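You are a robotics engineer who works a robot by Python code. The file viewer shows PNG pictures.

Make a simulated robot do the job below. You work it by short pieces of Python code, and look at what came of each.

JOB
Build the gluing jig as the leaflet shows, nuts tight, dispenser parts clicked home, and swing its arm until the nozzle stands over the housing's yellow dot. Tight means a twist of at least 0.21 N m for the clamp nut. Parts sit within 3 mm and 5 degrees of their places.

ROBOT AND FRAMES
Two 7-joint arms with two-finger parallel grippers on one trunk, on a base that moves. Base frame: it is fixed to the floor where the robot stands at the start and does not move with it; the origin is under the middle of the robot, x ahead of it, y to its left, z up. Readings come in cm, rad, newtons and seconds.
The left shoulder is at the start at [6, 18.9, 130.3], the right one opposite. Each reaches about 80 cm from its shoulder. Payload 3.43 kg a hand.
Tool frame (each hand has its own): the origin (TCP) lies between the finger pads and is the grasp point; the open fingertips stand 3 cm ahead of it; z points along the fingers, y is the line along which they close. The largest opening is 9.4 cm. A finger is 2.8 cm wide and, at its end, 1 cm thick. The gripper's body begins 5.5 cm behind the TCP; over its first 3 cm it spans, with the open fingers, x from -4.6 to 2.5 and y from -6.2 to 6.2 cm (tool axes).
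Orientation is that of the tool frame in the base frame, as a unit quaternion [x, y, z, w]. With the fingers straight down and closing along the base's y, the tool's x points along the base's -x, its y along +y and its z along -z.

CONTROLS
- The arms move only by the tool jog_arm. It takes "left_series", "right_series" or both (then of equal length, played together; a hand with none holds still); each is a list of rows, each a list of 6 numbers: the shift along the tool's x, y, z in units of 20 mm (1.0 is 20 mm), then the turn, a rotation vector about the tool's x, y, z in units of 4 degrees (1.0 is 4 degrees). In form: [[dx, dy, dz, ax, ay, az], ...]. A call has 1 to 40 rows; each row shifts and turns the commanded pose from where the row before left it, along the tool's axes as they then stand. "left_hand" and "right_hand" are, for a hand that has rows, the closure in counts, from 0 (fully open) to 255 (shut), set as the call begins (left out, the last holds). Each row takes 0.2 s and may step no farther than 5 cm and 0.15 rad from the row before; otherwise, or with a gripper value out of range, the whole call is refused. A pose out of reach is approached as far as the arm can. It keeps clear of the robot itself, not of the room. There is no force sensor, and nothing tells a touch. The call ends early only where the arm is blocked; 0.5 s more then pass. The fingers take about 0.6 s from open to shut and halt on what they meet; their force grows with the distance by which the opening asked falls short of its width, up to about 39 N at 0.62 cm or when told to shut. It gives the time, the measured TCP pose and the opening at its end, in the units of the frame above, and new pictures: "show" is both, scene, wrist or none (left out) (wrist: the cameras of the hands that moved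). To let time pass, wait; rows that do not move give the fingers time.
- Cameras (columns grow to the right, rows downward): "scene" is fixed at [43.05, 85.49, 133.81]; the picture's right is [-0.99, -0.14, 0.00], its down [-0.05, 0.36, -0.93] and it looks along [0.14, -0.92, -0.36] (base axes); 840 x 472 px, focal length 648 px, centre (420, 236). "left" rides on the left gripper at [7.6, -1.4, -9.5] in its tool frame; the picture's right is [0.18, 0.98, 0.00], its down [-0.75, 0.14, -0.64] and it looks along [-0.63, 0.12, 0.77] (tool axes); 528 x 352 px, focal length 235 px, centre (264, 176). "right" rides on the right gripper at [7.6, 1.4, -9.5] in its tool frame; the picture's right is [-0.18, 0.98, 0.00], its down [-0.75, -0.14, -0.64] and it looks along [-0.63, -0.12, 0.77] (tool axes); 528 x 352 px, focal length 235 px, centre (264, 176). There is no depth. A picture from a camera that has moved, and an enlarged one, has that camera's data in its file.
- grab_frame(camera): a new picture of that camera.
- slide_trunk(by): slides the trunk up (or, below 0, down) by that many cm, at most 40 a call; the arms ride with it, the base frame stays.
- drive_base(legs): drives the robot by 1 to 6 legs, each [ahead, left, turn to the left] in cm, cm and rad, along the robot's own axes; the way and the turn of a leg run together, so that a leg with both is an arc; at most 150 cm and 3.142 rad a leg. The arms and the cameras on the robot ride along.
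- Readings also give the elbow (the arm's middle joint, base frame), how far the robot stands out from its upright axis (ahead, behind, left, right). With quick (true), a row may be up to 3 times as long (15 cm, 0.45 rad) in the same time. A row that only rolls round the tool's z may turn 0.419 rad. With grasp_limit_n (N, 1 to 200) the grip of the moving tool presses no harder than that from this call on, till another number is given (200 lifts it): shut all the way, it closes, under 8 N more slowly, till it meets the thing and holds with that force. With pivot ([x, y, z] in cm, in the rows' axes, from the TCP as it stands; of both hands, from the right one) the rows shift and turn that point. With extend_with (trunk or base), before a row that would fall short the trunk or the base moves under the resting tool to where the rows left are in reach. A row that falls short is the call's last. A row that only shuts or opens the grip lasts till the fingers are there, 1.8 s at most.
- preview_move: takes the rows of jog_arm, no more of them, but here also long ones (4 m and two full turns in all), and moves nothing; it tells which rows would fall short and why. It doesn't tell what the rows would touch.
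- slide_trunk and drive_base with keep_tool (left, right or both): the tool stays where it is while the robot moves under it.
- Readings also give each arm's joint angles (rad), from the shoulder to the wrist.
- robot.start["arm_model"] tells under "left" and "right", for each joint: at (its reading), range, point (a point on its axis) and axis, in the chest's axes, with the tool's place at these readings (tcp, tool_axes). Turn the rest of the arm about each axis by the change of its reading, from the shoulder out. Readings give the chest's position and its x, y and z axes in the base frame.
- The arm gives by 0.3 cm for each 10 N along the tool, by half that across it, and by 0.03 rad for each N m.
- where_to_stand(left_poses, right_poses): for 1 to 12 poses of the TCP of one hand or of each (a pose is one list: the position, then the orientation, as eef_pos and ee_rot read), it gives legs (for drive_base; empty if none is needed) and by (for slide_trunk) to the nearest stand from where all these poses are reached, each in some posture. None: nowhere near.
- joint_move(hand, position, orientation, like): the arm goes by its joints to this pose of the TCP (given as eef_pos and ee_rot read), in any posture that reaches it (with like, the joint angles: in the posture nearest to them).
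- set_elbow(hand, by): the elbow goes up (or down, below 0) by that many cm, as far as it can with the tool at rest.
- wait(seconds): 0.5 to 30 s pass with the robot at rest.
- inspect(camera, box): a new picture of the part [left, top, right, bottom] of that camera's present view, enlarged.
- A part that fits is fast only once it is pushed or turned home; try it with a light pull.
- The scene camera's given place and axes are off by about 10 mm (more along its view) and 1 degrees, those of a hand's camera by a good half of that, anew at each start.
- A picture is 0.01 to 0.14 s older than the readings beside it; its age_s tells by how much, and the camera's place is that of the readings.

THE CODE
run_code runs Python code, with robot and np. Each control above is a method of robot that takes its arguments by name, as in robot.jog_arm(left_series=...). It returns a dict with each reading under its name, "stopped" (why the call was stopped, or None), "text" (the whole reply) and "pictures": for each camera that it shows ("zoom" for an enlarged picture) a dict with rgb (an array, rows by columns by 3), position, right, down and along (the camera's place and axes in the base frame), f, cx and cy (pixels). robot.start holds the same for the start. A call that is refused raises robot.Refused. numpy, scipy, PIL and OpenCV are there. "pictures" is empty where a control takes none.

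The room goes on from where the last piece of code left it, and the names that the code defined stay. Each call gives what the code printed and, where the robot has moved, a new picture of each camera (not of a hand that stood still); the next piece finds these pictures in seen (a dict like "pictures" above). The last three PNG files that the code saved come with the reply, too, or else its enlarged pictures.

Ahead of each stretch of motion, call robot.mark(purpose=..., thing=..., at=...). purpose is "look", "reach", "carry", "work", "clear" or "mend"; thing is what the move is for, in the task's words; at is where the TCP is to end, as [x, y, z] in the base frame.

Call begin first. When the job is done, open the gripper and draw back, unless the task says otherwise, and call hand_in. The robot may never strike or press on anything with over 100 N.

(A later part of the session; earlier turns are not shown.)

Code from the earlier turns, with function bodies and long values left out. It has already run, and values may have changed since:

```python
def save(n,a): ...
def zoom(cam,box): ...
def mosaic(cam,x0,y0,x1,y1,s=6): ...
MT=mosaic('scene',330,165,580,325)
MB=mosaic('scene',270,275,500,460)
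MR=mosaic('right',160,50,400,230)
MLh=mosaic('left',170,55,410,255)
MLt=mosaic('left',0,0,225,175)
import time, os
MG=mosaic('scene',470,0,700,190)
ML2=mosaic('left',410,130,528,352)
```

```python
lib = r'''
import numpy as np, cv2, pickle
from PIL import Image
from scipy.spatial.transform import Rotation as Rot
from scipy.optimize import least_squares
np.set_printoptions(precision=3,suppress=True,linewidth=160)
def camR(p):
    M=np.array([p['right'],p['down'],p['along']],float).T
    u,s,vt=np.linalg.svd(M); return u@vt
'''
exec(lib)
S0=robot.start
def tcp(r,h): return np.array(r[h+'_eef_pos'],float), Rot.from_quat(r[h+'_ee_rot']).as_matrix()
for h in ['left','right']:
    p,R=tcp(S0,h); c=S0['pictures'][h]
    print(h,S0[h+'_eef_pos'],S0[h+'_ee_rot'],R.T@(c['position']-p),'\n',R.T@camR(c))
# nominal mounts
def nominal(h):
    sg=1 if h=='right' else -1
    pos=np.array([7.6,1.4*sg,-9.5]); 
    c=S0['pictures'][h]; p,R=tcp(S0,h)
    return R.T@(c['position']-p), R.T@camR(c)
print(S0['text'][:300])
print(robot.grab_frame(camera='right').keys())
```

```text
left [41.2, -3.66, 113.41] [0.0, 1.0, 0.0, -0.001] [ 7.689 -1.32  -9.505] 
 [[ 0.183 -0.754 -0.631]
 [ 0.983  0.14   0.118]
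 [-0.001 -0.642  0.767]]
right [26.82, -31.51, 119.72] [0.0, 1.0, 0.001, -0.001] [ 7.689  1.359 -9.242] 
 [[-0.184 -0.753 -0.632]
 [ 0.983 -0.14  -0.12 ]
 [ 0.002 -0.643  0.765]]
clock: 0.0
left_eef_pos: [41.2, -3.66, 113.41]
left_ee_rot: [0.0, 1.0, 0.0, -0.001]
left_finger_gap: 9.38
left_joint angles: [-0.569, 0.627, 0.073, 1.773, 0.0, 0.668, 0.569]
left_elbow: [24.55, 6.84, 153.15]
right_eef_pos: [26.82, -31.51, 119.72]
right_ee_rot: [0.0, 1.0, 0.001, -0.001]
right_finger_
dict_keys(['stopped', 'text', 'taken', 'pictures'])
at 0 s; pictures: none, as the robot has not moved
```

```python
VIEWS={}; OBS=[]
def addview(name,cam,p): VIEWS[name]=dict(cam=cam,pos=np.array(p['position'],float),R=camR(p),f=p['f'],cx=p['cx'],cy=p['cy'])
for c in ['scene','left','right']: addview(c+'0',c,S0['pictures'][c])
FR={'MT':('scene0',330,165,6),'MB':('scene0',270,275,6),'MR':('right0',160,50,6),'MLt':('left0',0,0,6),'MLh':('left0',170,55,6),'ML':('scene0',10,130,6),'ML2':('left0',410,130,6),'MG':('scene0',470,0,6)}
def uv(fr,x,y):
    v,x0,y0,s=FR[fr]; return v,np.array([x0+(x+.5)/s,y0+(y+.5)/s])
def ob(pt,sig=1.5,**kw):
    for fr,(x,y) in kw.items():
        v,u=uv(fr,x,y); OBS.append((pt,v,u,sig/FR[fr][3]))
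ob('nutA',MT=(1055,664),MR=(949,387),MLt=(742,200))
ob('nutB',MT=(278,635),MR=(1005,872))
ob('grA',MT=(901,589),MR=(949,538),MLt=(721,430))
ob('grB',MT=(1015,338),MR=(296,583))
ob('redA_s',MT=(988,732),MR=(1059,408),MLt=(928,311))
ob('redA_b',MT=(951,763),MR=(1123,422),MLt=(1021,369))
ob('redB_s',MT=(770,406),MR=(415,719))
ob('redB_b',MT=(760,430),MR=(473,712),MLt=(72,505))
ob('orA1',MT=(471,393),MR=(594,903),MLt=(288,866))
ob('orA2',MT=(418,419),MR=(660,916),MLt=(398,916))
ob('orB1',MT=(832,322),MR=(303,727))
ob('orB2',MT=(913,329),MR=(286,666))
ob('wpegA',MT=(896,477),MR=(574,597),MLt=(187,347))
ob('wpegB',MT=(943,424),MR=(427,590))
ob('dot0',MT=(1040,421),MR=(682,522),MLt=(180,192))
ob('pinA',3,MT=(598,381),MR=(815,848),MLt=(488,828))
ob('pinB',3,MT=(660,326),MR=(671,843),MLt=(244,749))
ob('valve',MT=(665,89),MR=(279,999))
ob('cart',MT=(587,175),MR=(480,983))
ob('crA1',MT=(470,615),MR=(935,786))
ob('crB1',MT=(365,529),MR=(798,883),MLt=(637,933))
ob('bushR',MB=(1179,236),MLh=(425,249))
ob('s1',2.5,MB=(753,174),MLh=(259,572)); ob('s2',2.5,MB=(184,750),MLh=(991,835)); ob('s3',2.5,MB=(159,560),MLh=(795,865))
ob('l1',MB=(1089,399),MLh=(638,326)); ob('l2',MB=(1157,413),MLh=(665,272)); ob('l3',MB=(993,647),MLh=(986,418)); ob('l4',MB=(921,630),MLh=(953,465))
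ob('studR',2.5,MB=(931,86),MLh=(439,546)); ob('gpR',2.5,MB=(965,115),MLh=(364,480))
ob('oRf',2.5,MB=(943,306),MLh=(556,458)); ob('oRb',2.5,MB=(835,284),MLh=(517,536))
ob('cRf',2.5,MB=(879,397),MLh=(679,500)); ob('cRb',2.5,MB=(768,373),MLh=(635,574))
ob('cLf',2.5,MB=(760,541),MLh=(871,577)); ob('cLb',2.5,MB=(642,514),MLh=(822,644))
ob('oLf',2.5,MB=(680,621),MLh=(980,628))
ob('ring',3,MB=(217,874),ML2=(448,596))
ob('trayc',4,MT=(1108,912),MLt=(1290,213),MR=(1318,252))
ob('trayd',4,MT=(1390,429),MR=(122,182))
CAL={c:np.zeros(6) for c in ['scene','left','right']}
VC={}   # per view corrections
def campose(v,cal=None,vc=None):
    V=VIEWS[v] if isinstance(v,str) else v
    c=(cal or CAL)[V['cam']]
    R=V['R']@Rot.from_rotvec(c[3:]).as_matrix(); p=V['pos']+V['R']@c[:3]
    d=(VC if vc is None else vc).get(v) if isinstance(v,str) else None
    if d is not None:
        R=Rot.from_rotvec(d[3:]).as_matrix()@R; p=p+d[:3]
    return p,R,V
def proj(v,X,**k):
    p,R,V=campose(v,**k); q=(np.asarray(X,float)-p)@R
    return np.stack([V['cx']+V['f']*q[...,0]/q[...,2],V['cy']+V['f']*q[...,1]/q[...,2]],-1)
def ray(v,u):
    p,R,V=campose(v); d=R@np.array([(u[0]-V['cx'])/V['f'],(u[1]-V['cy'])/V['f'],1]); return p,d/np.linalg.norm(d)
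def tri(obs):
    A=np.zeros((3,3));b=np.zeros(3)
    for v,u in obs:
        p,d=ray(v,u); M=np.eye(3)-np.outer(d,d); A+=M;b+=M@p
    return np.linalg.solve(A,b)
def atz(fr,x,y,z):
    v,u=uv(fr,x,y); p,d=ray(v,u); return p+d*(z-p[2])/d[2]
PT={}
LEVEL=[['l1','l2','l3','l4'],['redA_s','redA_b','redB_s','redB_b'],['orA1','orA2','orB1','orB2'],['grA','grB'],['nutA','nutB'],['crA1','crB1'],['s1','s2']]
def BA(verbose=True):
    names=sorted({o[0] for o in OBS}); cams=list(CAL)
    X0=[tri([(o[1],o[2]) for o in OBS if o[0]==n]) for n in names]
    x0=np.r_[np.concatenate([CAL[c] for c in cams]),np.ravel(X0)]
    idx={n:i for i,n in enumerate(names)}
    def un(x): return {c:x[6*i:6*i+6] for i,c in enumerate(cams)},x[18:].reshape(-1,3)
    def res(x):
        cal,X=un(x); r=[]
        for v in VIEWS:
            oo=[o for o in OBS if o[1]==v]
            if oo: r.append(((proj(v,X[[idx[o[0]] for o in oo]],cal=cal)-np.array([o[2] for o in oo]))/np.array([o[3] for o in oo])[:,None]).ravel())
        for c in cams:
            s=1 if c=='scene' else .55
            r+= [cal[c][:3]/(s*np.array([.6,.6,1.])),cal[c][3:]/(s*.012)]
        for L in LEVEL:
            z=X[[idx[n] for n in L],2]; r.append((z-z.mean())/.01)
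        return np.concatenate(r)
    s=least_squares(res,x0,loss='soft_l1',f_scale=2)
    cal,X=un(s.x); CAL.update(cal); PT.update({n:X[i] for n,i in idx.items()})
    if verbose:
        print('cost',s.cost,len(s.fun)-len(x0)); print(CAL)
        for n in names: print(n,PT[n].round(2),[round(float(np.linalg.norm(proj(o[1],PT[n])-o[2])*6),1) for o in OBS if o[0]==n])
BA()
```

```text
cost 7.531724118241124 87
{'scene': array([ 0.605, -0.034, -0.32 , -0.005, -0.002, -0.002]), 'left': array([ 0.189, -0.124,  0.05 ,  0.001, -0.002,  0.006]), 'right': array([-0.115,  0.309,  0.426, -0.001,  0.001,  0.009])}
bushR [48.49 -5.8  84.9 ] [0.2, 0.2]
cLb [59.85  8.93 84.46] [1.3, 1.9]
cLf [56.91  9.7  84.49] [0.8, 1.1]
cRb [58.11  2.12 84.48] [0.1, 0.1]
cRf [55.18  2.89 84.49] [0.5, 0.6]
cart [ 59.92 -43.61  92.44] [0.2, 0.2]
crA1 [ 60.98 -24.61  83.87] [0.2, 0.3]
crB1 [ 65.57 -30.97  83.87] [0.3, 0.7, 0.1]
dot0 [ 43.59 -32.81  88.3 ] [1.0, 0.8, 0.6]
gpR [54.34 -6.67 87.6 ] [0.2, 0.2]
grA [ 47.46 -23.82  85.98] [0.5, 1.1, 0.4]
grB [ 44.78 -46.92  85.98] [0.5, 0.5]
l1 [50.21  0.57 83.53] [0.2, 0.1]
l2 [48.47  0.99 83.53] [0.6, 0.6]
l3 [51.24 11.7  83.53] [0.1, 0.2]
l4 [52.95 11.27 83.53] [0.5, 0.7]
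nutA [ 42.67 -23.27  84.06] [0.5, 0.2, 0.3]
nutB [ 66.55 -21.83  84.06] [0.1, 0.0]
oLf [57.97 13.74 84.88] [0.6, 1.0]
oRb [57.08 -1.9  84.89] [0.3, 0.3]
oRf [54.16 -1.17 84.89] [0.2, 0.2]
orA1 [ 63.48 -39.87  85.45] [0.3, 0.4, 0.3]
orA2 [ 64.88 -37.18  85.45] [0.5, 0.3, 0.3]
orB1 [ 51.54 -49.11  85.45] [0.2, 0.3]
orB2 [ 48.55 -48.76  85.45] [0.5, 0.2]
pinA [ 57.7  -30.01  89.89] [0.6, 0.8, 0.7]
pinB [ 56.3  -35.39  89.93] [0.8, 0.6, 1.0]
redA_b [ 45.5  -17.22  83.46] [0.7, 0.5, 0.3]
redA_s [ 44.52 -19.43  83.46] [0.4, 0.4, 0.1]
redB_b [ 53.58 -42.91  83.46] [0.4, 0.2, 0.4]
redB_s [ 53.45 -45.33  83.46] [0.4, 0.5]
ring [59.63 39.35 97.18] [0.3, 0.5]
s1 [60.74 -9.98 83.66] [0.1, 0.2]
s2 [67.98 18.31 83.66] [0.2, 0.5]
s3 [70.88 11.31 83.68] [0.0, 0.1]
studR [54.92 -4.34 89.53] [0.7, 0.7]
trayc [ 40.94 -10.74  82.41] [3.7, 1.1, 3.3]
trayd [ 31.24 -48.54  82.65] [1.0, 0.8]
valve [ 58.05 -50.92  93.54] [0.2, 0.2]
wpegA [ 48.45 -37.53  84.13] [0.8, 0.9, 0.5]
wpegB [ 47.11 -42.93  84.08] [0.4, 0.4]
at 0 s; pictures: none, as the robot has not moved
```

```python
D=np.diag([-1.,1,-1])
def Rz(a): return Rot.from_rotvec([0,0,a]).as_matrix()
def Ryaw(deg): return Rz(np.radians(deg))@D
def yawof(R): M=R@D; return np.degrees(np.arctan2(M[1,0],M[0,0]))
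def tiltof(R): return np.degrees(R[:2,2])
AM=S0['arm_model']
def fk_chest(h,q):
    m=AM[h]; T=np.eye(4)
    for i in range(7):
        R=Rot.from_rotvec(np.array(m['axis'][i])/np.linalg.norm(m['axis'][i])*(q[i]-m['at'][i])).as_matrix(); p=np.array(m['point'][i])
        A=np.eye(4);A[:3,:3]=R;A[:3,3]=p-R@p; T=T@A
    return T[:3,:3]@np.array(m['tcp'])+T[:3,3], T[:3,:3]@np.array(m['tool_axes']).T
def fk(r,h):
    p,R=fk_chest(h,r[h+'_joint angles']); C=np.array(r['chest axes']).T
    return np.array(r['chest position'])+C@p, C@R
CMD={h:[fk(S0,h)[0],0.0] for h in ['left','right']}
print(CMD)
def plan(p0,y0,wps,v=4.0,w=8.0,rad=3.0,acc=1.3,vend=None):
    """wps: list of (x,y,z,yaw[,corner radius]); returns list of (p,yaw) per row"""
    P=[np.r_[p0,y0]]+[np.array(a[:4],float) for a in wps]
    rr=[0]+[(a[4] if len(a)>4 else rad) for a in wps]
    def L(a,b): return max(np.linalg.norm(a[:3]-b[:3]),abs(a[3]-b[3])*v/w)
    pts=[P[0]]
    for i in range(1,len(P)-1):
        l0,l1=L(P[i-1],P[i]),L(P[i],P[i+1])
        a=P[i]+(P[i-1]-P[i])*min(rr[i]/max(l0,1e-6),.5); b=P[i]+(P[i+1]-P[i])*min(rr[i]/max(l1,1e-6),.5)
        for t in np.linspace(0,1,15): pts.append((1-t)**2*a+2*t*(1-t)*P[i]+t*t*b)
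    pts.append(P[-1]); pts=np.array(pts)
    s=np.r_[0,np.cumsum([L(pts[i],pts[i+1])+1e-9 for i in range(len(pts)-1)])]
    S=s[-1]; n=1; ae=vend or acc
    while True:
        prof=np.array([min(v,acc*(k+.8),ae*(n-k-.2)) for k in range(n)])
        if prof.sum()>=S: break
        n+=1
    ss=np.cumsum(prof)*S/prof.sum()
    return np.array([[np.interp(x,s,pts[:,j]) for j in range(4)] for x in ss])
def torows(p0,y0,tr):
    rows=[];p=np.array(p0);y=y0
    for t in tr:
        d=Ryaw(y).T@(t[:3]-p)/2
        rows.append([float(d[0]),float(d[1]),float(d[2]),0.,0.,float(-(t[3]-y)/4)]); p=t[:3];y=t[3]
    return rows
LOG=[];LAST={'r':S0}
def cnt(gap): return int(np.clip(round(255*(1-gap/9.4)),0,255))
def report(r,h):
    p,R=tcp(r,h); pf,Rf=fk(r,h); s=f"t={r['clock']} cmd {CMD[h][0].round(2)} {CMD[h][1]:.1f} | read-cmd {(p-CMD[h][0]).round(2)} fk-cmd {(pf-CMD[h][0]).round(2)} yaw {yawof(R):.2f} tilt {tiltof(R).round(2)} gap {r[h+'_finger_gap']}"
    if h in r.get('pictures',{}):
        c=r['pictures'][h]; s+=f" cam(tool) {(Ryaw(CMD[h][1]).T@(c['position']-CMD[h][0])).round(2)}"
    print(s, '' if not r['stopped'] else 'STOPPED: '+str(r['stopped']))
def runtr(h,tr,gap=None,hand=None,lim=None,show='wrist',quiet=False,**kw):
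    p0,y0=CMD[h]; rows=torows(p0,y0,tr); r=None
    for i in range(0,len(rows),40):
        a={h+'_series':rows[i:i+40]}
        if i==0:
            if gap is not None: a[h+'_hand']=cnt(gap)
            if hand is not None: a[h+'_hand']=hand
            if lim is not None: a['grasp_limit_n']=lim
        r=robot.jog_arm(show=show if i+40>=len(rows) else 'none',**a,**kw)
        j=min(i+40,len(rows))-1; CMD[h]=[tr[j][:3].copy(),float(tr[j][3])]
        LOG.append((h,CMD[h][0].copy(),CMD[h][1],{k:v for k,v in r.items() if k!='pictures'},{k:{a:b for a,b in v.items() if a!='rgb'} for k,v in r['pictures'].items()})); LAST['r']=r
        if r['stopped']:
            print(r['text']); report(r,h); raise RuntimeError('stopped')
    if not quiet: report(r,h)
    return r
def go(h,wps,v=4.0,w=8.0,rad=3.0,acc=1.3,vend=None,**kw):
    return runtr(h,plan(*CMD[h],wps,v,w,rad,acc,vend),**kw)
def prev(h,wps,**k):
    rows=torows(*CMD[h],plan(*CMD[h],wps,**k)); print(len(rows),'rows:',robot.preview_move(**{h+'_series':rows[:40]})['text'][:600])
prev('left',[(42,15,114,5),(38,28,114,15)])
prev('left',[(42,15,114,5),(38,28,114,15),(24,44,113,45),(3,46,112,70)])
```

```text
{'left': [array([ 41.152,  -3.678, 113.368]), 0.0], 'right': [array([ 26.69 , -31.531, 119.505]), 0.0]}
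11 rows: every row is in reach
22 rows: every row is in reach
at 0 s; pictures: scene
```

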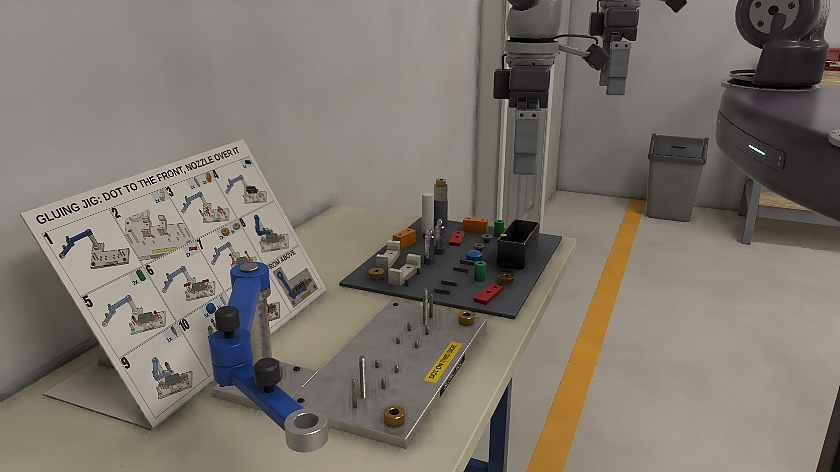

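```python
robot.mark(purpose='clear',thing='left hand out of the work area',at=[3,46,112])
r=go('left',[(42,12,114,3),(39,24,114,10)],show='both')
addview('left1','left',r['pictures']['left'])
M1=mosaic('left',60,20,420,260,4); save('m1.png',M1); FR['M1']=('left1',60,20,4)
```

```text
t=2.9 cmd [ 39.  24. 114.] 10.0 | read-cmd [0.12 0.12 0.22] fk-cmd [-0.07  0.29  0.22] yaw 9.76 tilt [ 0.01 -0.11] gap 9.38 cam(tool) [ 7.7  -1.07 -9.54]
at 3 s; pictures: scene, left, m1.png
```

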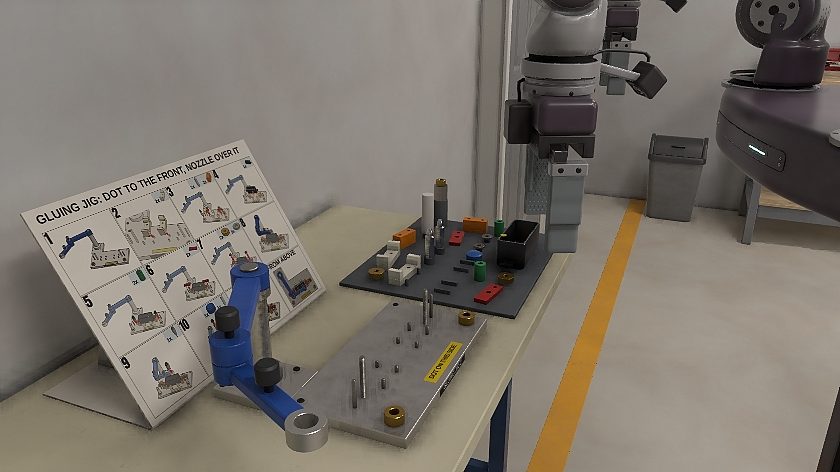

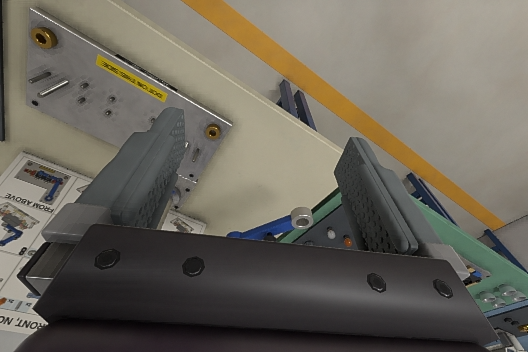

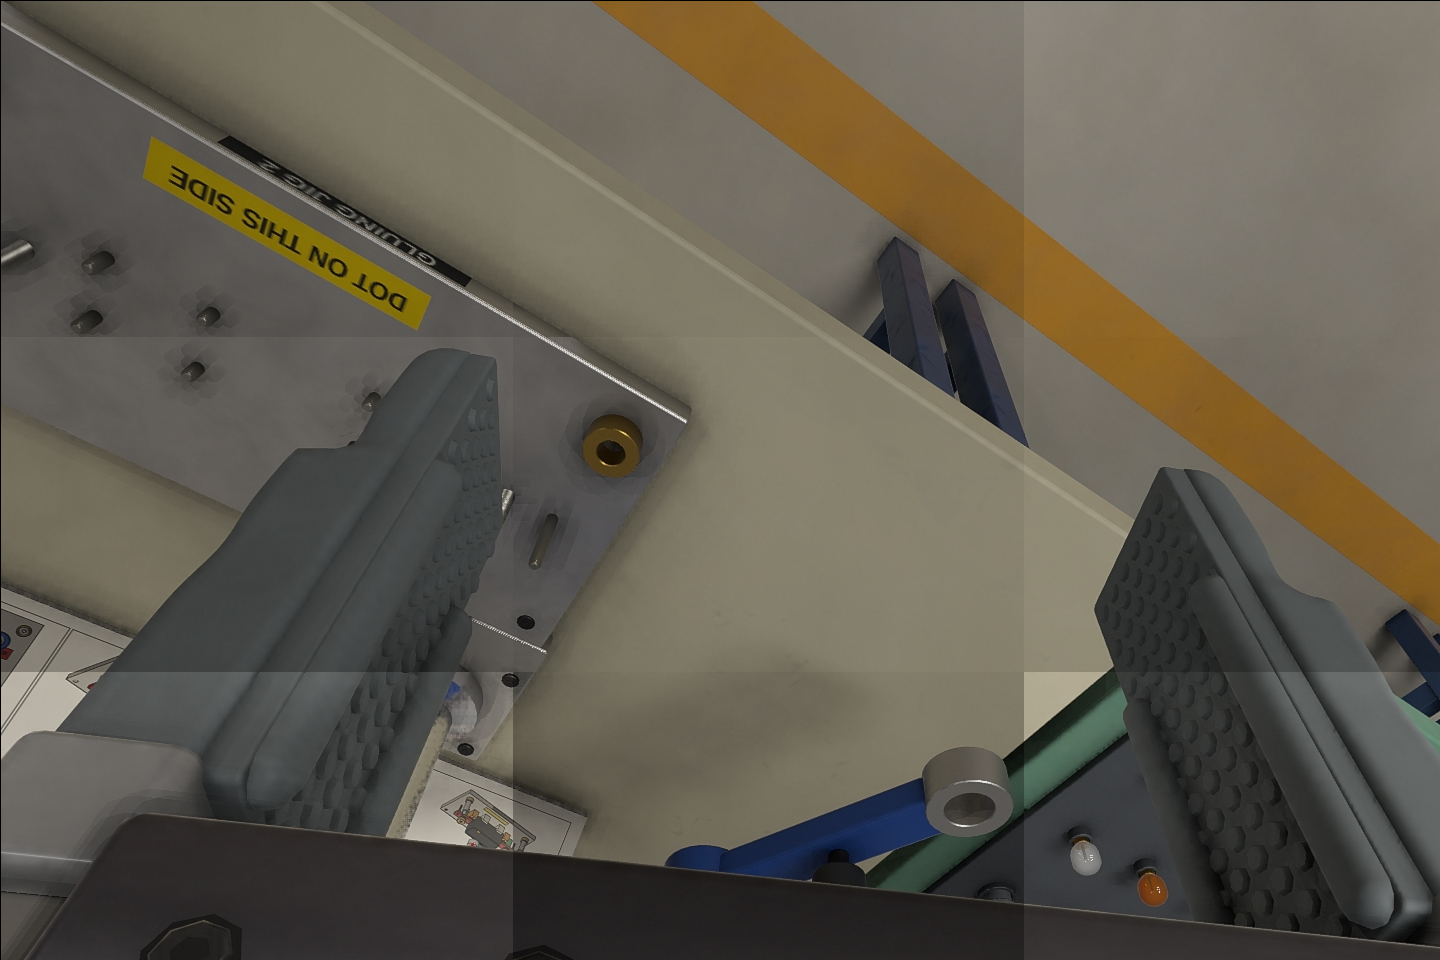

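```python
M2=mosaic('left',0,0,170,135,6); save('m2.png',M2); FR['M2']=('left1',0,0,6)
M3=mosaic('left',170,110,330,245,6); save('m3.png',M3); FR['M3']=('left1',170,110,6)
print(r['text'])
```

```text
clock: 2.9
left_eef_pos: [39.12, 24.12, 114.22]
left_ee_rot: [-0.085, 0.996, -0.001, 0.0]
left_finger_gap: 9.38
left_joint angles: [0.161, 0.375, 0.187, 2.073, 0.005, 0.508, 0.005]
left_elbow: [23.07, 21.87, 156.55]
right_eef_pos: [26.76, -31.58, 119.5]
right_ee_rot: [0.0, 1.0, 0.001, -0.001]
right_finger_gap: 9.39
right_joint angles: [0.546, -0.056, 0.304, 2.306, 0.0, 0.592, -0.548]
right_elbow: [11.45, -22.09, 160.77]
left joints allow a turn about the tool's z of: [2.967, -2.967]
trunk travel left (down, up): [-87.5, 11.5]
robot x, y, heading: [0.08, 0.25, -0.003]
stands out: [43.9, 23.0, 30.5, 37.7]
chest position: [0.16, 0.0, 130.3]
chest axes: [[1.0, 0.0, -0.001], [0.0, 1.0, 0.0002], [0.001, -0.0002, 1.0]]
at 3 s; pictures: m2.png, m3.png
```

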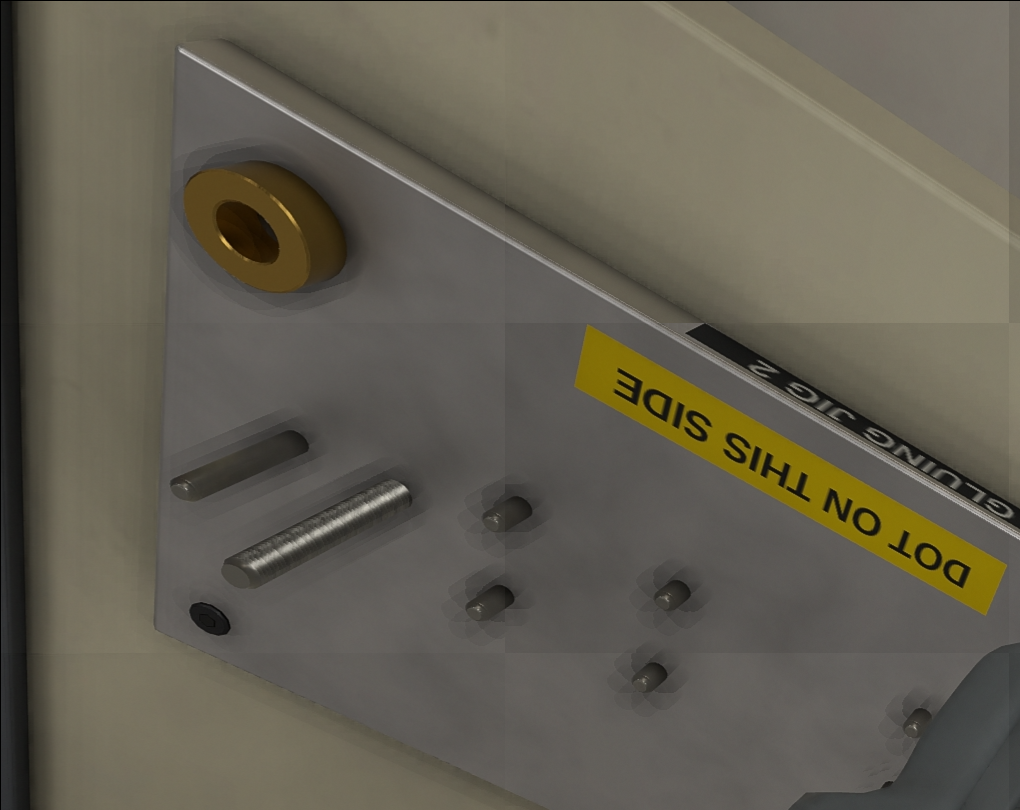

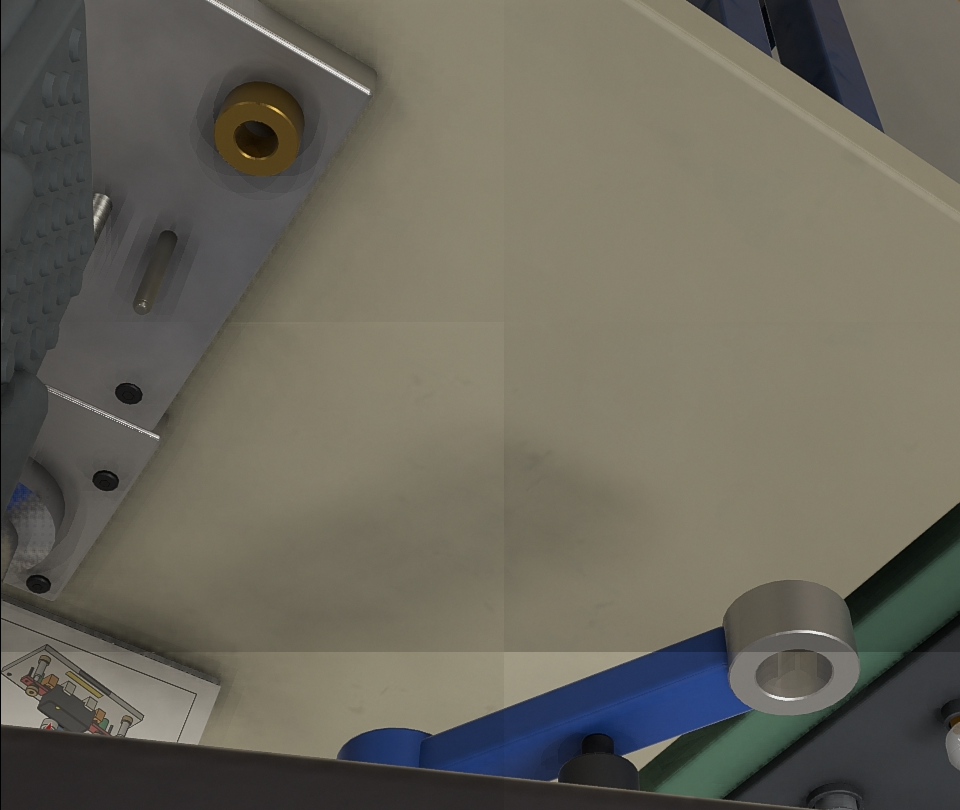

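```python
ob('bushR',M2=(247,232)); ob('s1',2.5,M2=(208,619)); ob('l1',M2=(575,386)); ob('l2',M2=(588,324)); ob('l3',M2=(1006,564)); ob('l4',M2=(987,615))
ob('studR',2.5,M2=(236,573)); ob('gpR',2.5,M2=(178,490)); ob('oRf',2.5,M2=(490,521)); ob('oRb',2.5,M2=(473,610)); ob('cRf',2.5,M2=(662,602)); ob('cRb',2.5,M2=(640,683))
ob('bushL',M3=(256,140),MB=(745,820)); ob('gpL',2.5,M3=(141,308),MB=(502,628)); ob('s2',2.5,M3=(128,394)); ob('ring',2.5,M3=(793,674))
ob('s4',2.5,M3=(105,481),MLh=(946,916))
def BA(verbose=True,fixcal=False):
    cntv={}
    for o in OBS: cntv.setdefault(o[0],set()).add(o[1])
    names=sorted(n for n in cntv if len(cntv[n])>1); cams=list(CAL)
    oo_all=[o for o in OBS if o[0] in names]
    vs=[v for v in VIEWS if VIEWS[v]['cam']!='scene' and any(o[1]==v for o in oo_all)]
    X0=[PT[n] if n in PT else tri([(o[1],o[2]) for o in OBS if o[0]==n]) for n in names]
    x0=np.r_[np.concatenate([CAL[c] for c in cams]),np.concatenate([VC.get(v,np.zeros(6)) for v in vs]),np.ravel(X0)]
    idx={n:i for i,n in enumerate(names)}; k=18+6*len(vs)
    def un(x): return {c:x[6*i:6*i+6] for i,c in enumerate(cams)},{v:x[18+6*i:24+6*i] for i,v in enumerate(vs)},x[k:].reshape(-1,3)
    G={v:[o for o in oo_all if o[1]==v] for v in VIEWS}; G={v:([idx[o[0]] for o in g],np.array([o[2] for o in g]),np.array([o[3] for o in g])[:,None]) for v,g in G.items() if g}
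    def res(x):
        cal,vc,X=un(x); r=[]
        for v,(ii,u,sg) in G.items(): r.append(((proj(v,X[ii],cal=cal,vc=vc)-u)/sg).ravel())
        for c in cams:
            s=1 if c=='scene' else .55
            r+= [cal[c][:3]/(s*np.array([.6,.6,1.])),cal[c][3:]/(s*.012)]
        for v in vs: r+=[vc[v][:3]/.08,vc[v][3:]/.002]
        for L in LEVEL:
            z=X[[idx[n] for n in L if n in idx],2]; r.append((z-z.mean())/.01)
        r+=extra(cal,vc,{n:X[i] for n,i in idx.items()})
        return np.concatenate(r)
    s=least_squares(res,x0,loss='soft_l1',f_scale=2,x_scale='jac',max_nfev=40)
    cal,vc,X=un(s.x); CAL.update(cal); VC.update(vc); PT.update({n:X[i] for n,i in idx.items()})
    print('cost',round(s.cost,1),len(s.fun)-len(x0)); print({c:(v*[1,1,1,1e3,1e3,1e3]).round(2).tolist() for c,v in CAL.items()}); 
    for v in vs: print(v,(VC[v]*[1,1,1,1e3,1e3,1e3]).round(2))
    for n in names:
        e=[round(float(np.linalg.norm(proj(o[1],PT[n])-o[2])*6),1) for o in OBS if o[0]==n]
        if verbose is True or (verbose and n in verbose) or max(e)>4: print(n,PT[n].round(2),e)
def extra(cal,vc,P): return []
LEVEL.append(['bushL','bushR']); LEVEL.append(['gpL','gpR'])
BA(['bushL','bushR','gpL','gpR','ring','l1','cRf','cLf','studR','valve'])
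```

```text
cost 9.7 122
{'scene': [0.7, -0.12, 0.22, -4.73, -1.51, -1.81], 'left': [0.17, -0.1, 0.08, 1.27, -2.2, 6.16], 'right': [-0.04, 0.32, 0.5, -0.82, 1.89, 8.35]}
left0 [-0.01 -0.01 -0.01 -0.01  0.16 -0.52]
right0 [ 0.02 -0.01  0.    0.53 -0.17 -0.39]
left1 [ 0.    0.02  0.01  0.16  0.01 -0.  ]
bushL [55.14 20.39 85.07] [0.2, 0.1]
bushR [48.43 -5.82 85.07] [0.5, 0.7, 0.6]
cLf [56.8   9.58 84.67] [0.8, 1.1]
cRf [55.08  2.81 84.67] [0.4, 0.6, 0.2]
gpL [60.61 18.37 87.76] [0.7, 0.5]
gpR [54.22 -6.72 87.76] [0.8, 0.9, 0.9]
l1 [50.14  0.49 83.71] [0.5, 0.3, 0.7]
ring [59.51 39.06 97.28] [0.4, 0.6, 0.1]
studR [54.81 -4.39 89.68] [1.1, 0.5, 0.8]
valve [ 57.92 -50.72  93.67] [0.2, 0.2]
at 3 s; pictures: none, as the robot has not moved
```

```python
r=go('left',[(24,43,113,42),(4,45,112,70)],show='both')
def plateframe():
    c=(PT['cLb']+PT['cLf']+PT['cRb']+PT['cRf'])/4
    e=(PT['gpL']-PT['gpR']+PT['bushL']-PT['bushR'])[:2]; th=np.arctan2(-e[0],e[1])
    return np.array([c[0],c[1],0]),th
PC,TH=plateframe()
def toP(p): return Rz(TH).T@(np.asarray(p)-PC)
def frP(X,Y,z): return PC+Rz(TH)@np.array([X,Y,z])
print(PC,np.degrees(TH))
for n in ['cLb','cLf','cRb','cRf','oLf','oRf','oRb','studR','gpR','gpL','bushL','bushR','ring','valve','cart','orA1','nutA']: print(n,toP(PT[n]).round(2))
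def ik(h,p,R,q0):
    lo,hi=np.array(AM[h]['range']).T
    def f(q):
        a,B=fk_chest(h,q); return np.r_[(a-p),20*Rot.from_matrix(R.T@B).as_rotvec(),0.001*(q-q0)]
    s=least_squares(f,np.clip(q0,lo+.02,hi-.02),bounds=(lo+.01,hi-.01)); return s.x,np.linalg.norm(s.fun[:6])
def test(X,Y,hd,cz):
    c=frP(X,Y,cz)
    for n,p,yw in [('valve',PT['valve']+[0,0,1],-14),('valve_up',PT['valve']+[0,0,12],-14),('orA',PT['orA1']+[0,0,2],-27),('orA_up',PT['orA1']+[0,0,12],-27),('crB',PT['crB1']+[0,0,2],70),('nutB',PT['nutB']+[0,0,2],-14),('nutA',PT['nutA']+[0,0,2],-14),('bushL',PT['bushL']+[0,0,6],-14),('studL',frP(0,10.5,91),75),('noz_up',frP(-2,-3.3,113),-14)]:
        q,e=ik('right',Rz(hd).T@(p-c),Rz(hd).T@Ryaw(yw),np.array([0,.6,.1,1.7,0,.7,0])); print(n,round(e,2),q.round(2))
test(-38.5,-9,TH,127)
print(frP(-38.5,-9,0))
```

```text
t=6.6 cmd [  4.  45. 112.] 70.0 | read-cmd [-0.12  0.17  0.22] fk-cmd [-0.2   0.26  0.15] yaw 69.96 tilt [ 0.07 -0.09] gap 9.38 cam(tool) [ 7.35 -1.2  -9.56] 
[57.397  5.814  0.   ] -14.320958284244277
cLb [ 1.51  3.49 84.63]
cLf [-1.51  3.5  84.67]
cRb [ 1.5  -3.5  84.65]
cRf [-1.5  -3.48 84.67]
oLf [-1.48  7.65 85.06]
oRf [-1.5  -7.66 85.05]
oRb [ 1.5  -7.66 85.05]
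studR [  0.01 -10.52  89.68]
gpR [  0.03 -12.92  87.76]
gpL [ 0.01 12.96 87.76]
bushL [-5.79 13.57 85.07]
bushR [ -5.81 -13.49  85.07]
ring [-6.17 32.74 97.28]
valve [ 14.49 -54.65  93.67]
cart [ 14.5  -47.14  92.57]
orA1 [ 17.01 -42.66  85.62]
nutA [ -7.13 -31.77  84.24]
valve 0.0 [ 0.52  1.37 -0.03  0.96  0.    0.84 -0.52]
valve_up 0.19 [ 0.52  1.2  -0.22  1.2   0.    0.95 -0.52]
orA 0.0 [ 0.29  1.47  0.01  0.97  0.    0.69 -0.07]
orA_up 0.0 [ 0.29  1.18  0.03  1.17  0.    0.76 -0.07]
crB 0.0 [ 0.12  1.43  0.06  1.06  0.    0.59 -1.59]
nutB 0.0 [-0.07  1.37  0.1   1.15  0.    0.53  0.06]
nutA 0.0 [ 0.16  0.92  0.61  1.84 -0.   -0.23 -0.16]
bushL 0.0 [-0.99  1.26  0.09  1.2   0.    0.59  0.99]
studL 0.0 [-0.86  1.3   0.07  1.15  0.    0.63 -0.7 ]
noz_up 0.0 [-0.67  0.48  0.12  1.84  0.    0.69  0.67]
[17.867  6.617  0.   ]
at 7 s; pictures: scene, left
```

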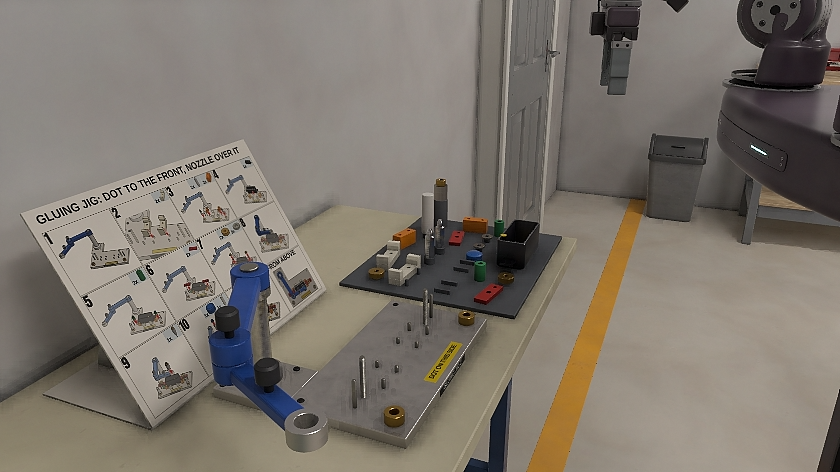

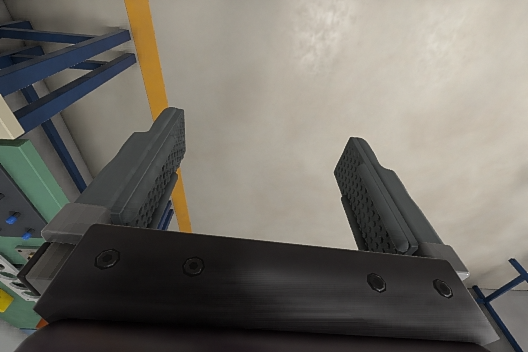

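```python
test(-38,-10.5,TH,130.2)
print(frP(-38,-10.5,0))
Mx=mosaic('scene',440,330,660,472,4); save('mx.png',Mx)
```

```text
valve 0.0 [ 0.5   1.4  -0.01  0.98  0.    0.76 -0.5 ]
valve_up 0.0 [ 0.5   1.13 -0.01  1.15  0.    0.87 -0.5 ]
orA 0.0 [ 0.27  1.54  0.01  0.94  0.    0.65 -0.05]
orA_up 0.0 [ 0.27  1.23  0.06  1.18  0.    0.69 -0.05]
crB 0.0 [ 0.09  1.52  0.05  1.    0.    0.57 -1.56]
nutB 0.0 [-0.1   1.47  0.09  1.08  0.    0.51  0.09]
nutA 0.0 [ 0.1   1.03  0.63  1.76 -0.   -0.27 -0.1 ]
bushL 0.0 [-1.02  1.39  0.06  1.08  0.    0.62  1.01]
studL 0.0 [-0.89  1.43  0.03  1.03  0.    0.66 -0.67]
noz_up 0.0 [-0.71  0.55  0.15  1.82  0.    0.62  0.7 ]
[17.98   5.039  0.   ]
at 7 s; pictures: mx.png
```

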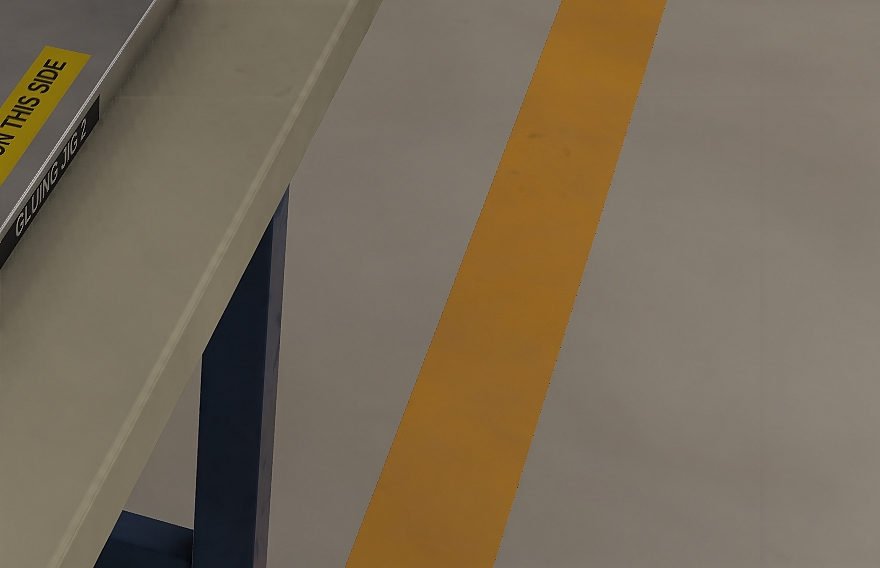

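```python
robot.mark(purpose='reach',thing='bench with the gluing jig',at=[36,-32,119.5])
r=robot.drive_base(legs=[[17.2,7.05,-0.247]])
print(r['text']); LAST['r']=r
g=robot.grab_frame(camera='right'); c=g['pictures']['right']; addview('right1','right',c)
print({a:b for a,b in c.items() if a!='rgb'})
print(fk(r,'right'),fk(r,'left'))
M4=mosaic('right',130,60,400,240,6); save('m4.png',M4); FR['M4']=('right1',130,60,6)
```

```text
clock: 8.7
left_eef_pos: [32.99, 47.68, 112.05]
left_ee_rot: [-0.467, 0.884, 0.0, 0.0]
left_finger_gap: 9.38
left_joint angles: [1.649, 0.23, 0.323, 2.285, 0.009, 0.307, -0.438]
left_elbow: [30.78, 36.48, 157.27]
right_eef_pos: [36.18, -32.08, 119.52]
right_ee_rot: [0.124, 0.992, 0.0, -0.001]
right_finger_gap: 9.39
right_joint angles: [0.546, -0.056, 0.304, 2.304, 0.0, 0.592, -0.546]
right_elbow: [23.63, -19.61, 160.86]
trunk travel left (down, up): [-87.5, 11.5]
robot x, y, heading: [18.2, 5.02, -0.246]
stands out: [32.4, 26.2, 50.1, 37.6]
chest position: [18.13, 4.86, 130.23]
chest axes: [[0.9691, -0.2467, -0.0014], [0.2467, 0.9691, -0.0009], [0.0016, 0.0005, 1.0]]
{'position': array([ 29.32, -28.86, 128.99]), 'right': array([0.42 , 0.908, 0.001]), 'down': array([ 0.697, -0.323,  0.64 ]), 'along': array([ 0.581, -0.268, -0.768]), 'f': 235.4, 'cx': 264.0, 'cy': 176.0, 'age_s': 0.035}
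(array([ 36.14 , -32.087, 119.652]), array([[-0.969,  0.247, -0.003],
       [ 0.247,  0.969,  0.   ],
       [ 0.002, -0.001, -1.   ]])) (array([ 33.003,  47.641, 112.057]), array([[-0.565, -0.825,  0.001],
       [-0.825,  0.565, -0.005],
       [ 0.004, -0.004, -1.   ]]))
at 9 s; pictures: scene, right, left, m4.png
```

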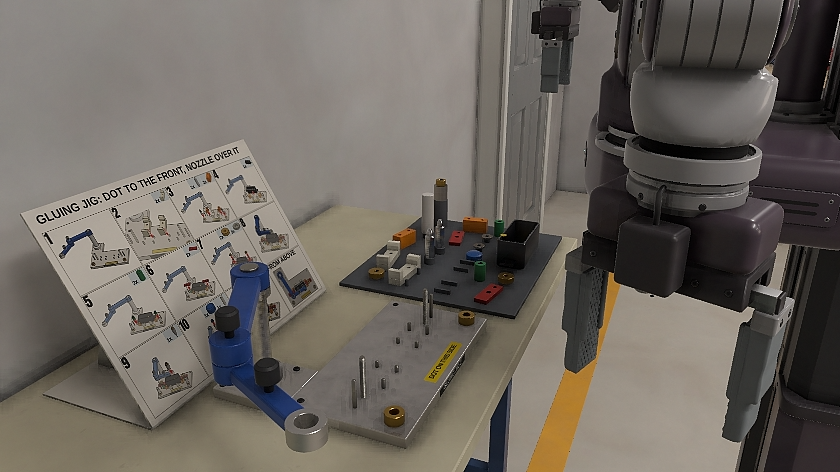

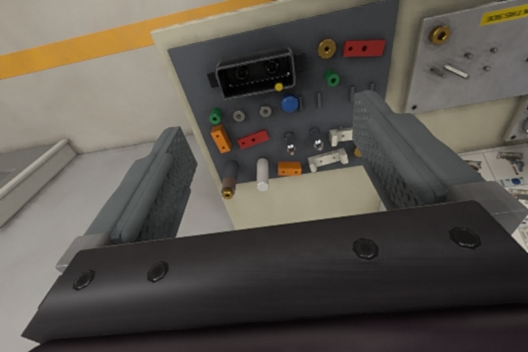

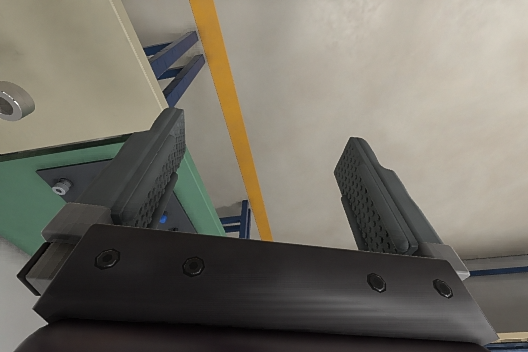

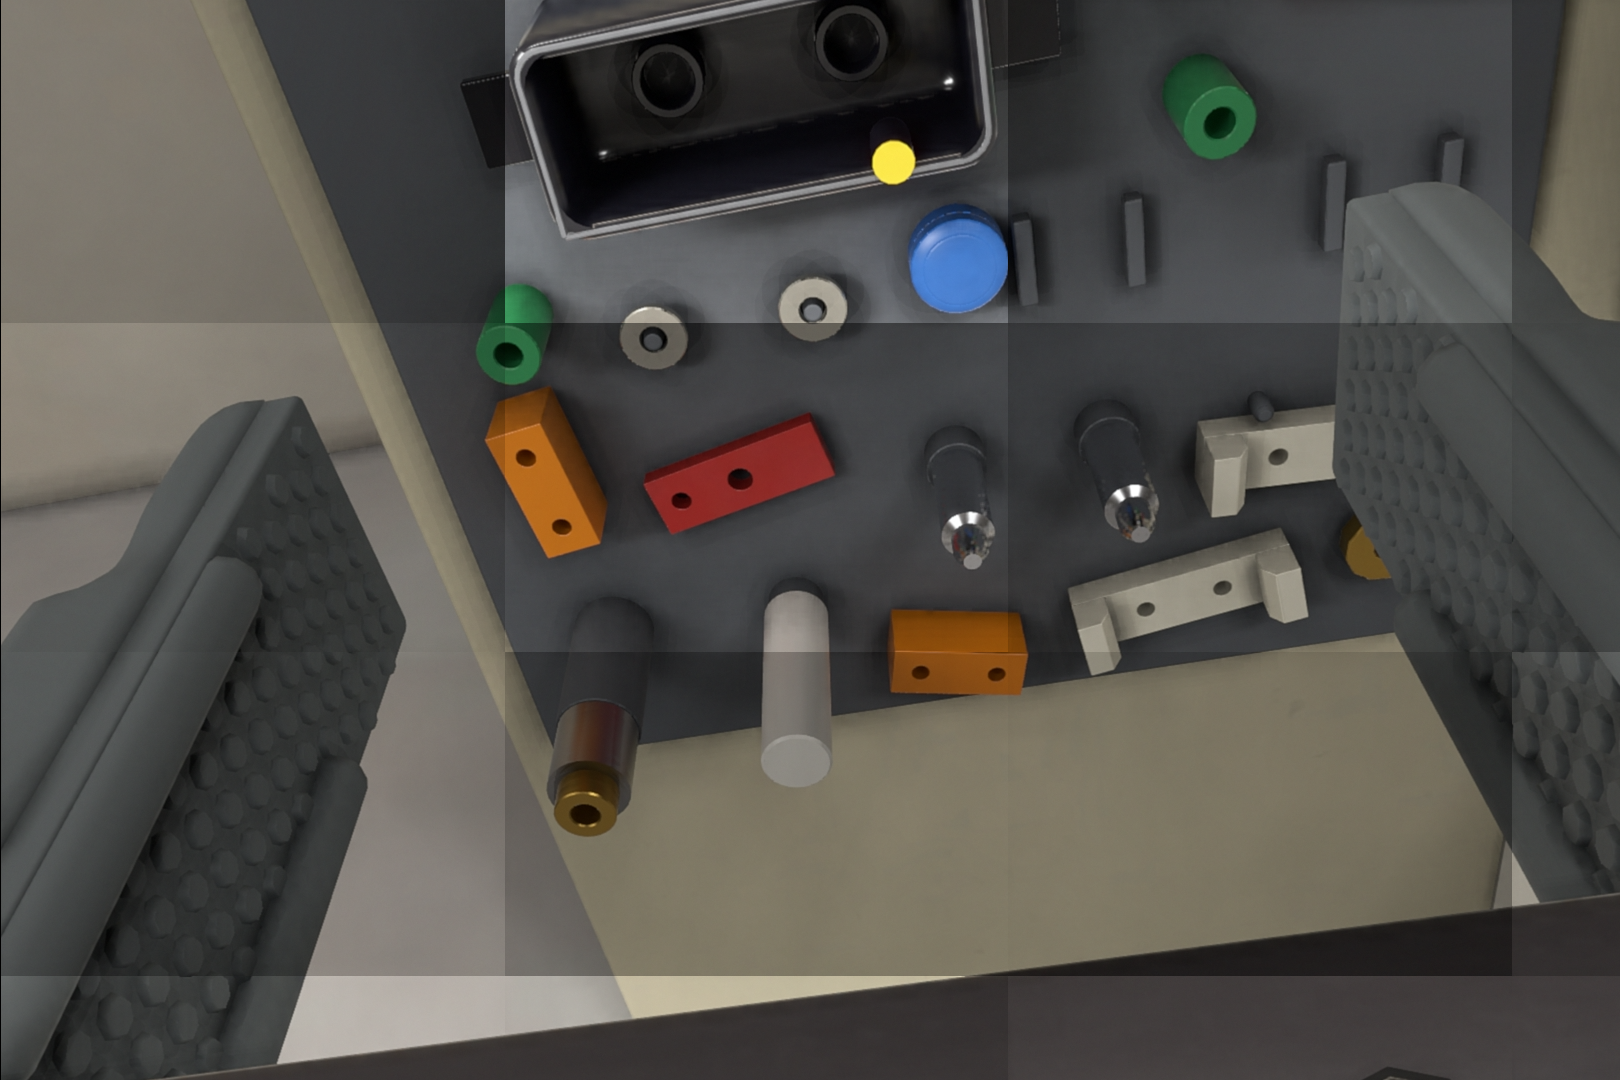

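```python
M5=mosaic('scene',550,190,810,455,4); save('m5.png',M5); FR['M5']=('scene0',550,190,4)
M6=mosaic('right',310,0,528,125,6); save('m6.png',M6); FR['M6']=('right1',310,0,6)
LEFTPARK=(r,robot.grab_frame(camera='left')['pictures']['left'])
```

```text
at 9 s; pictures: m5.png, m6.png
```

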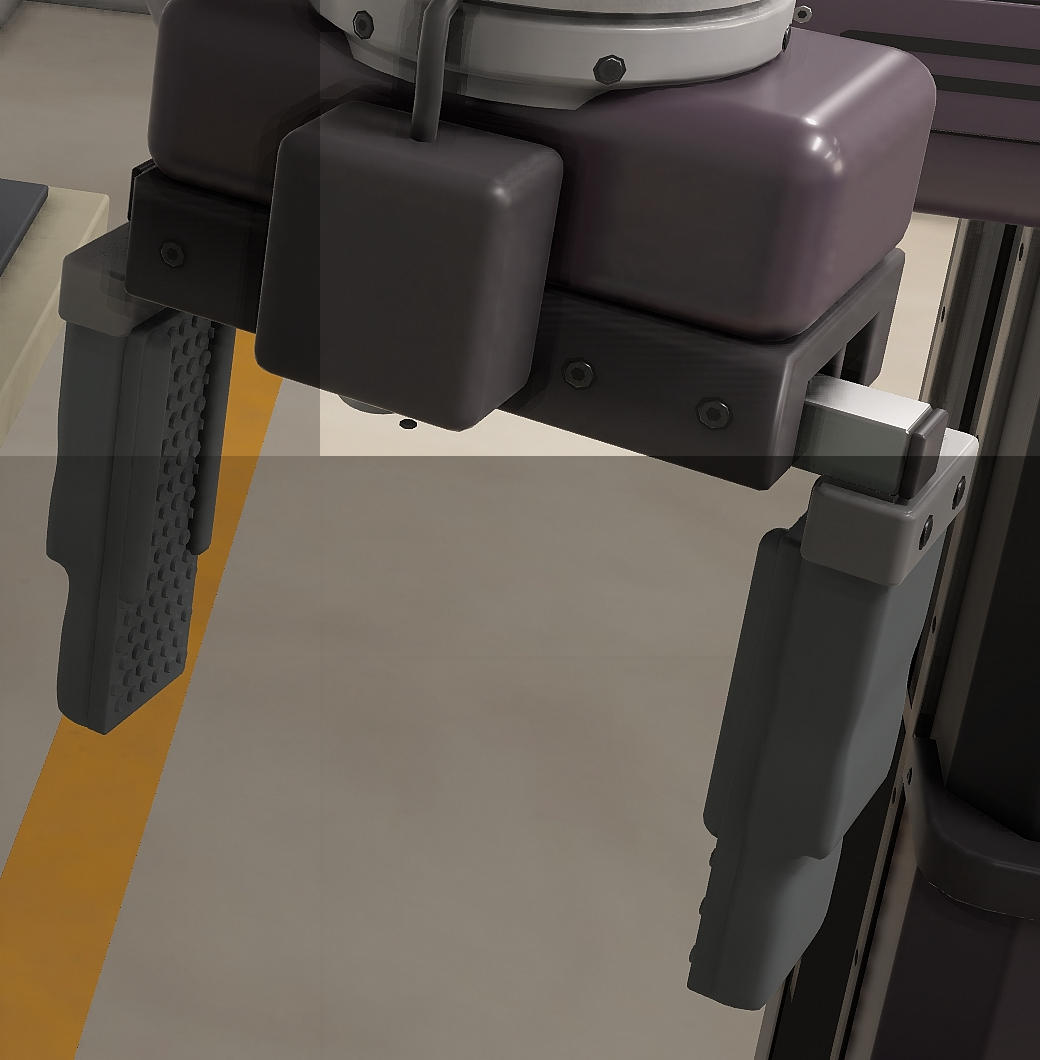

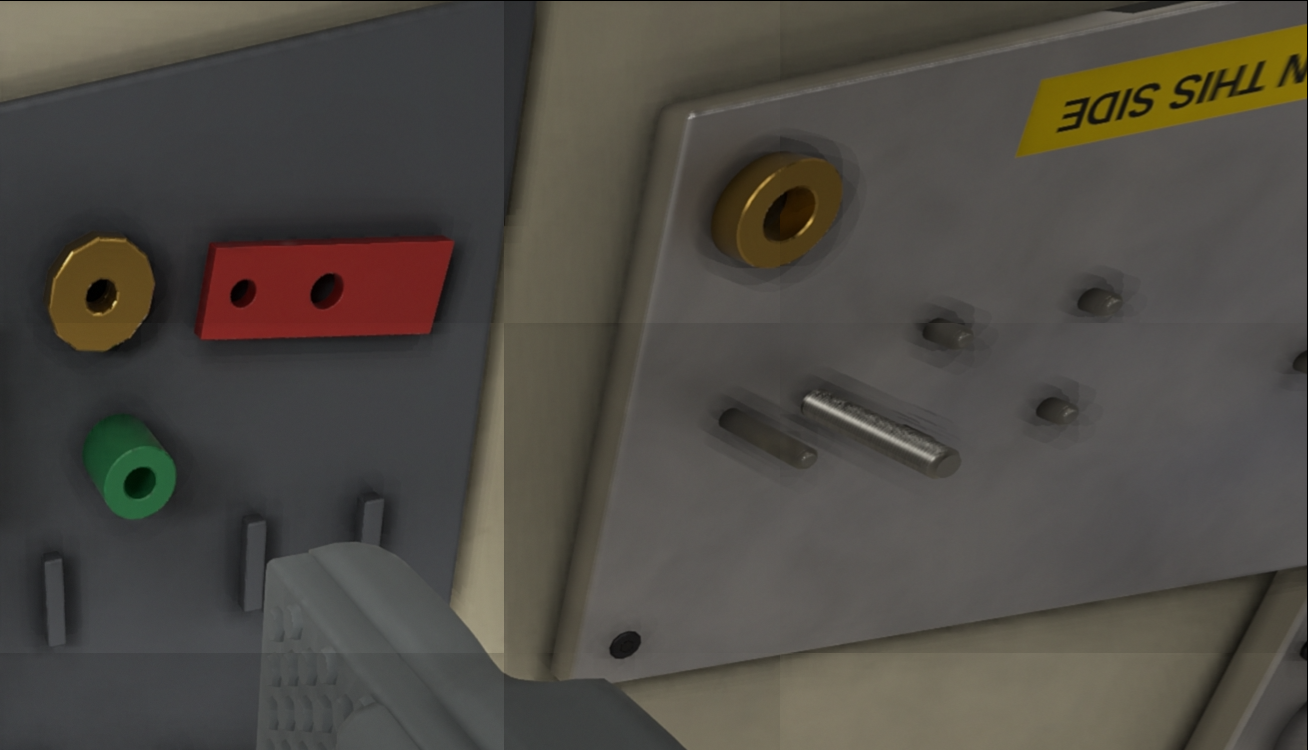

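```python
ob('grA',M4=(1219,122),M6=(139,482)); ob('grB',M4=(507,354)); ob('dot0',M4=(893,162)); ob('wpegA',M4=(812,312)); ob('wpegB',M4=(653,341))
ob('orB2',M4=(525,457)); ob('orB1',M4=(561,527)); ob('redB_s',M4=(681,500)); ob('redB_b',M4=(740,479)); ob('pinB',2,M4=(972,561)); ob('pinA',2,M4=(1140,535))
ob('orA1',M4=(920,672)); ob('orA2',M4=(996,674)); ob('cart',M4=(796,760)); ob('valve',M4=(585,814)); ob('crA1',M4=(1278,456)); ob('crB1',M4=(1146,609))
ob('crB2',M4=(1222,588),MR=(865,878))
ob('nutA',M6=(101,296)); ob('redA_s',M6=(242,293)); ob('redA_b',M6=(326,291)); ob('bushR',M6=(789,212)); ob('l1',M6=(1016,157)); ob('l2',M6=(1042,80)); ob('s1',2.5,M6=(625,645))
ob('studR',2.5,M6=(947,463)); ob('gpR',2.5,M6=(809,460)); ob('oRf',2.5,M6=(966,336)); ob('cRf',2.5,M6=(1115,302)); ob('cRb',2.5,M6=(1071,412))
LEVEL[5].append('crB2')
def nomR(h):
    sg=1 if h=='right' else -1
    al=np.array([-0.630,-0.1183*sg,0.7676]); al/=np.linalg.norm(al); rt=np.array([al[1],-al[0],0]); rt/=np.linalg.norm(rt)
    return np.array([rt,np.cross(al,rt),al]).T
MOUNT={'right':np.array([7.6,1.42,-9.5]),'left':np.array([7.6,-1.42,-9.5])}
def toolpose(h,c):
    """tool pose from a picture's given camera data"""
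    R=camR(c)@nomR(h).T; return np.array(c['position'])-R@MOUNT[h],R
for h in ['right','left']:
    addview(h+'T',h,dict(position=MOUNT[h],right=nomR(h)[:,0],down=nomR(h)[:,1],along=nomR(h)[:,2],f=235.4,cx=264.,cy=176.))
print(toolpose('right',S0['pictures']['right']),toolpose('right',c),toolpose('left',LEFTPARK[1]))
BA(['bushL','bushR','valve','cRf'])
# finger corners
for fr,v,pts in [('MR','rightT',[(1168,262),(1153,525),(120,458),(224,680)]),('M4','rightT',[(1348,202),(1333,466),(300,398),(405,622)]),('M1','leftT',[(497,358),(500,535),(1162,467),(1094,608)])]:
    for x,y in pts:
        _,u=uv(fr,x,y); p,d=ray(v,u); print(fr,(p+d*(3-p[2])/d[2]).round(2))
pl,Rl=toolpose('left',LEFTPARK[1])
for x,y in [(104,735),(185,670),(687,987)]:
    v,u=uv('M5',x,y); p,d=ray(v,u); p=Rl.T@(p-pl); d=Rl.T@d; print('scene',(p+d*(3-p[2])/d[2]).round(2))
```

```text
(array([ 26.758, -31.591, 119.487]), array([[-1.   , -0.   ,  0.001],
       [-0.   ,  1.   , -0.   ],
       [-0.001, -0.   , -1.   ]])) (array([ 36.333, -32.084, 119.479]), array([[-0.969,  0.245, -0.001],
       [ 0.245,  0.969,  0.002],
       [ 0.001,  0.002, -1.   ]])) (array([ 33.055,  47.82 , 112.17 ]), array([[-0.566, -0.825,  0.001],
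       [-0.825,  0.566, -0.003],
       [ 0.002, -0.003, -1.   ]]))
cost 15.7 184
{'scene': [0.64, 0.02, 0.11, -4.44, -3.08, -2.19], 'left': [0.16, -0.03, 0.26, 1.67, -1.99, 4.84], 'right': [-0.18, 0.46, 0.59, -0.32, 2.01, 7.47]}
left0 [-0.   -0.01 -0.   -0.18 -0.02 -0.37]
right0 [ 0.05  0.02 -0.02  1.59 -0.29  0.38]
left1 [-0.    0.02 -0.    0.24  0.24 -0.07]
right1 [-0.03 -0.03  0.02 -0.92  0.4  -0.73]
bushL [55.32 20.44 84.91] [0.3, 0.2]
bushR [48.63 -5.83 84.91] [0.7, 0.2, 1.0, 1.4]
cRf [55.26  2.84 84.52] [1.1, 0.1, 0.7, 2.0]
valve [ 58.22 -50.83  93.53] [0.4, 0.3, 0.1]
MR [1.42 5.03 3.  ]
MR [-1.3   5.03  3.  ]
MR [ 1.39 -4.83  3.  ]
MR [-1.34 -4.82  3.  ]
M4 [1.42 5.03 3.  ]
M4 [-1.31  5.03  3.  ]
M4 [ 1.39 -4.83  3.  ]
M4 [-1.37 -4.82  3.  ]
M1 [ 1.32 -4.54  3.  ]
M1 [-1.67 -4.59  3.  ]
M1 [1.35 5.16 3.  ]
M1 [-1.4   5.15  3.  ]
scene [-1.66 -4.29  3.  ]
scene [ 1.11 -4.3   3.  ]
scene [-1.61  5.27  3.  ]
at 9 s; pictures: none, as the robot has not moved
```

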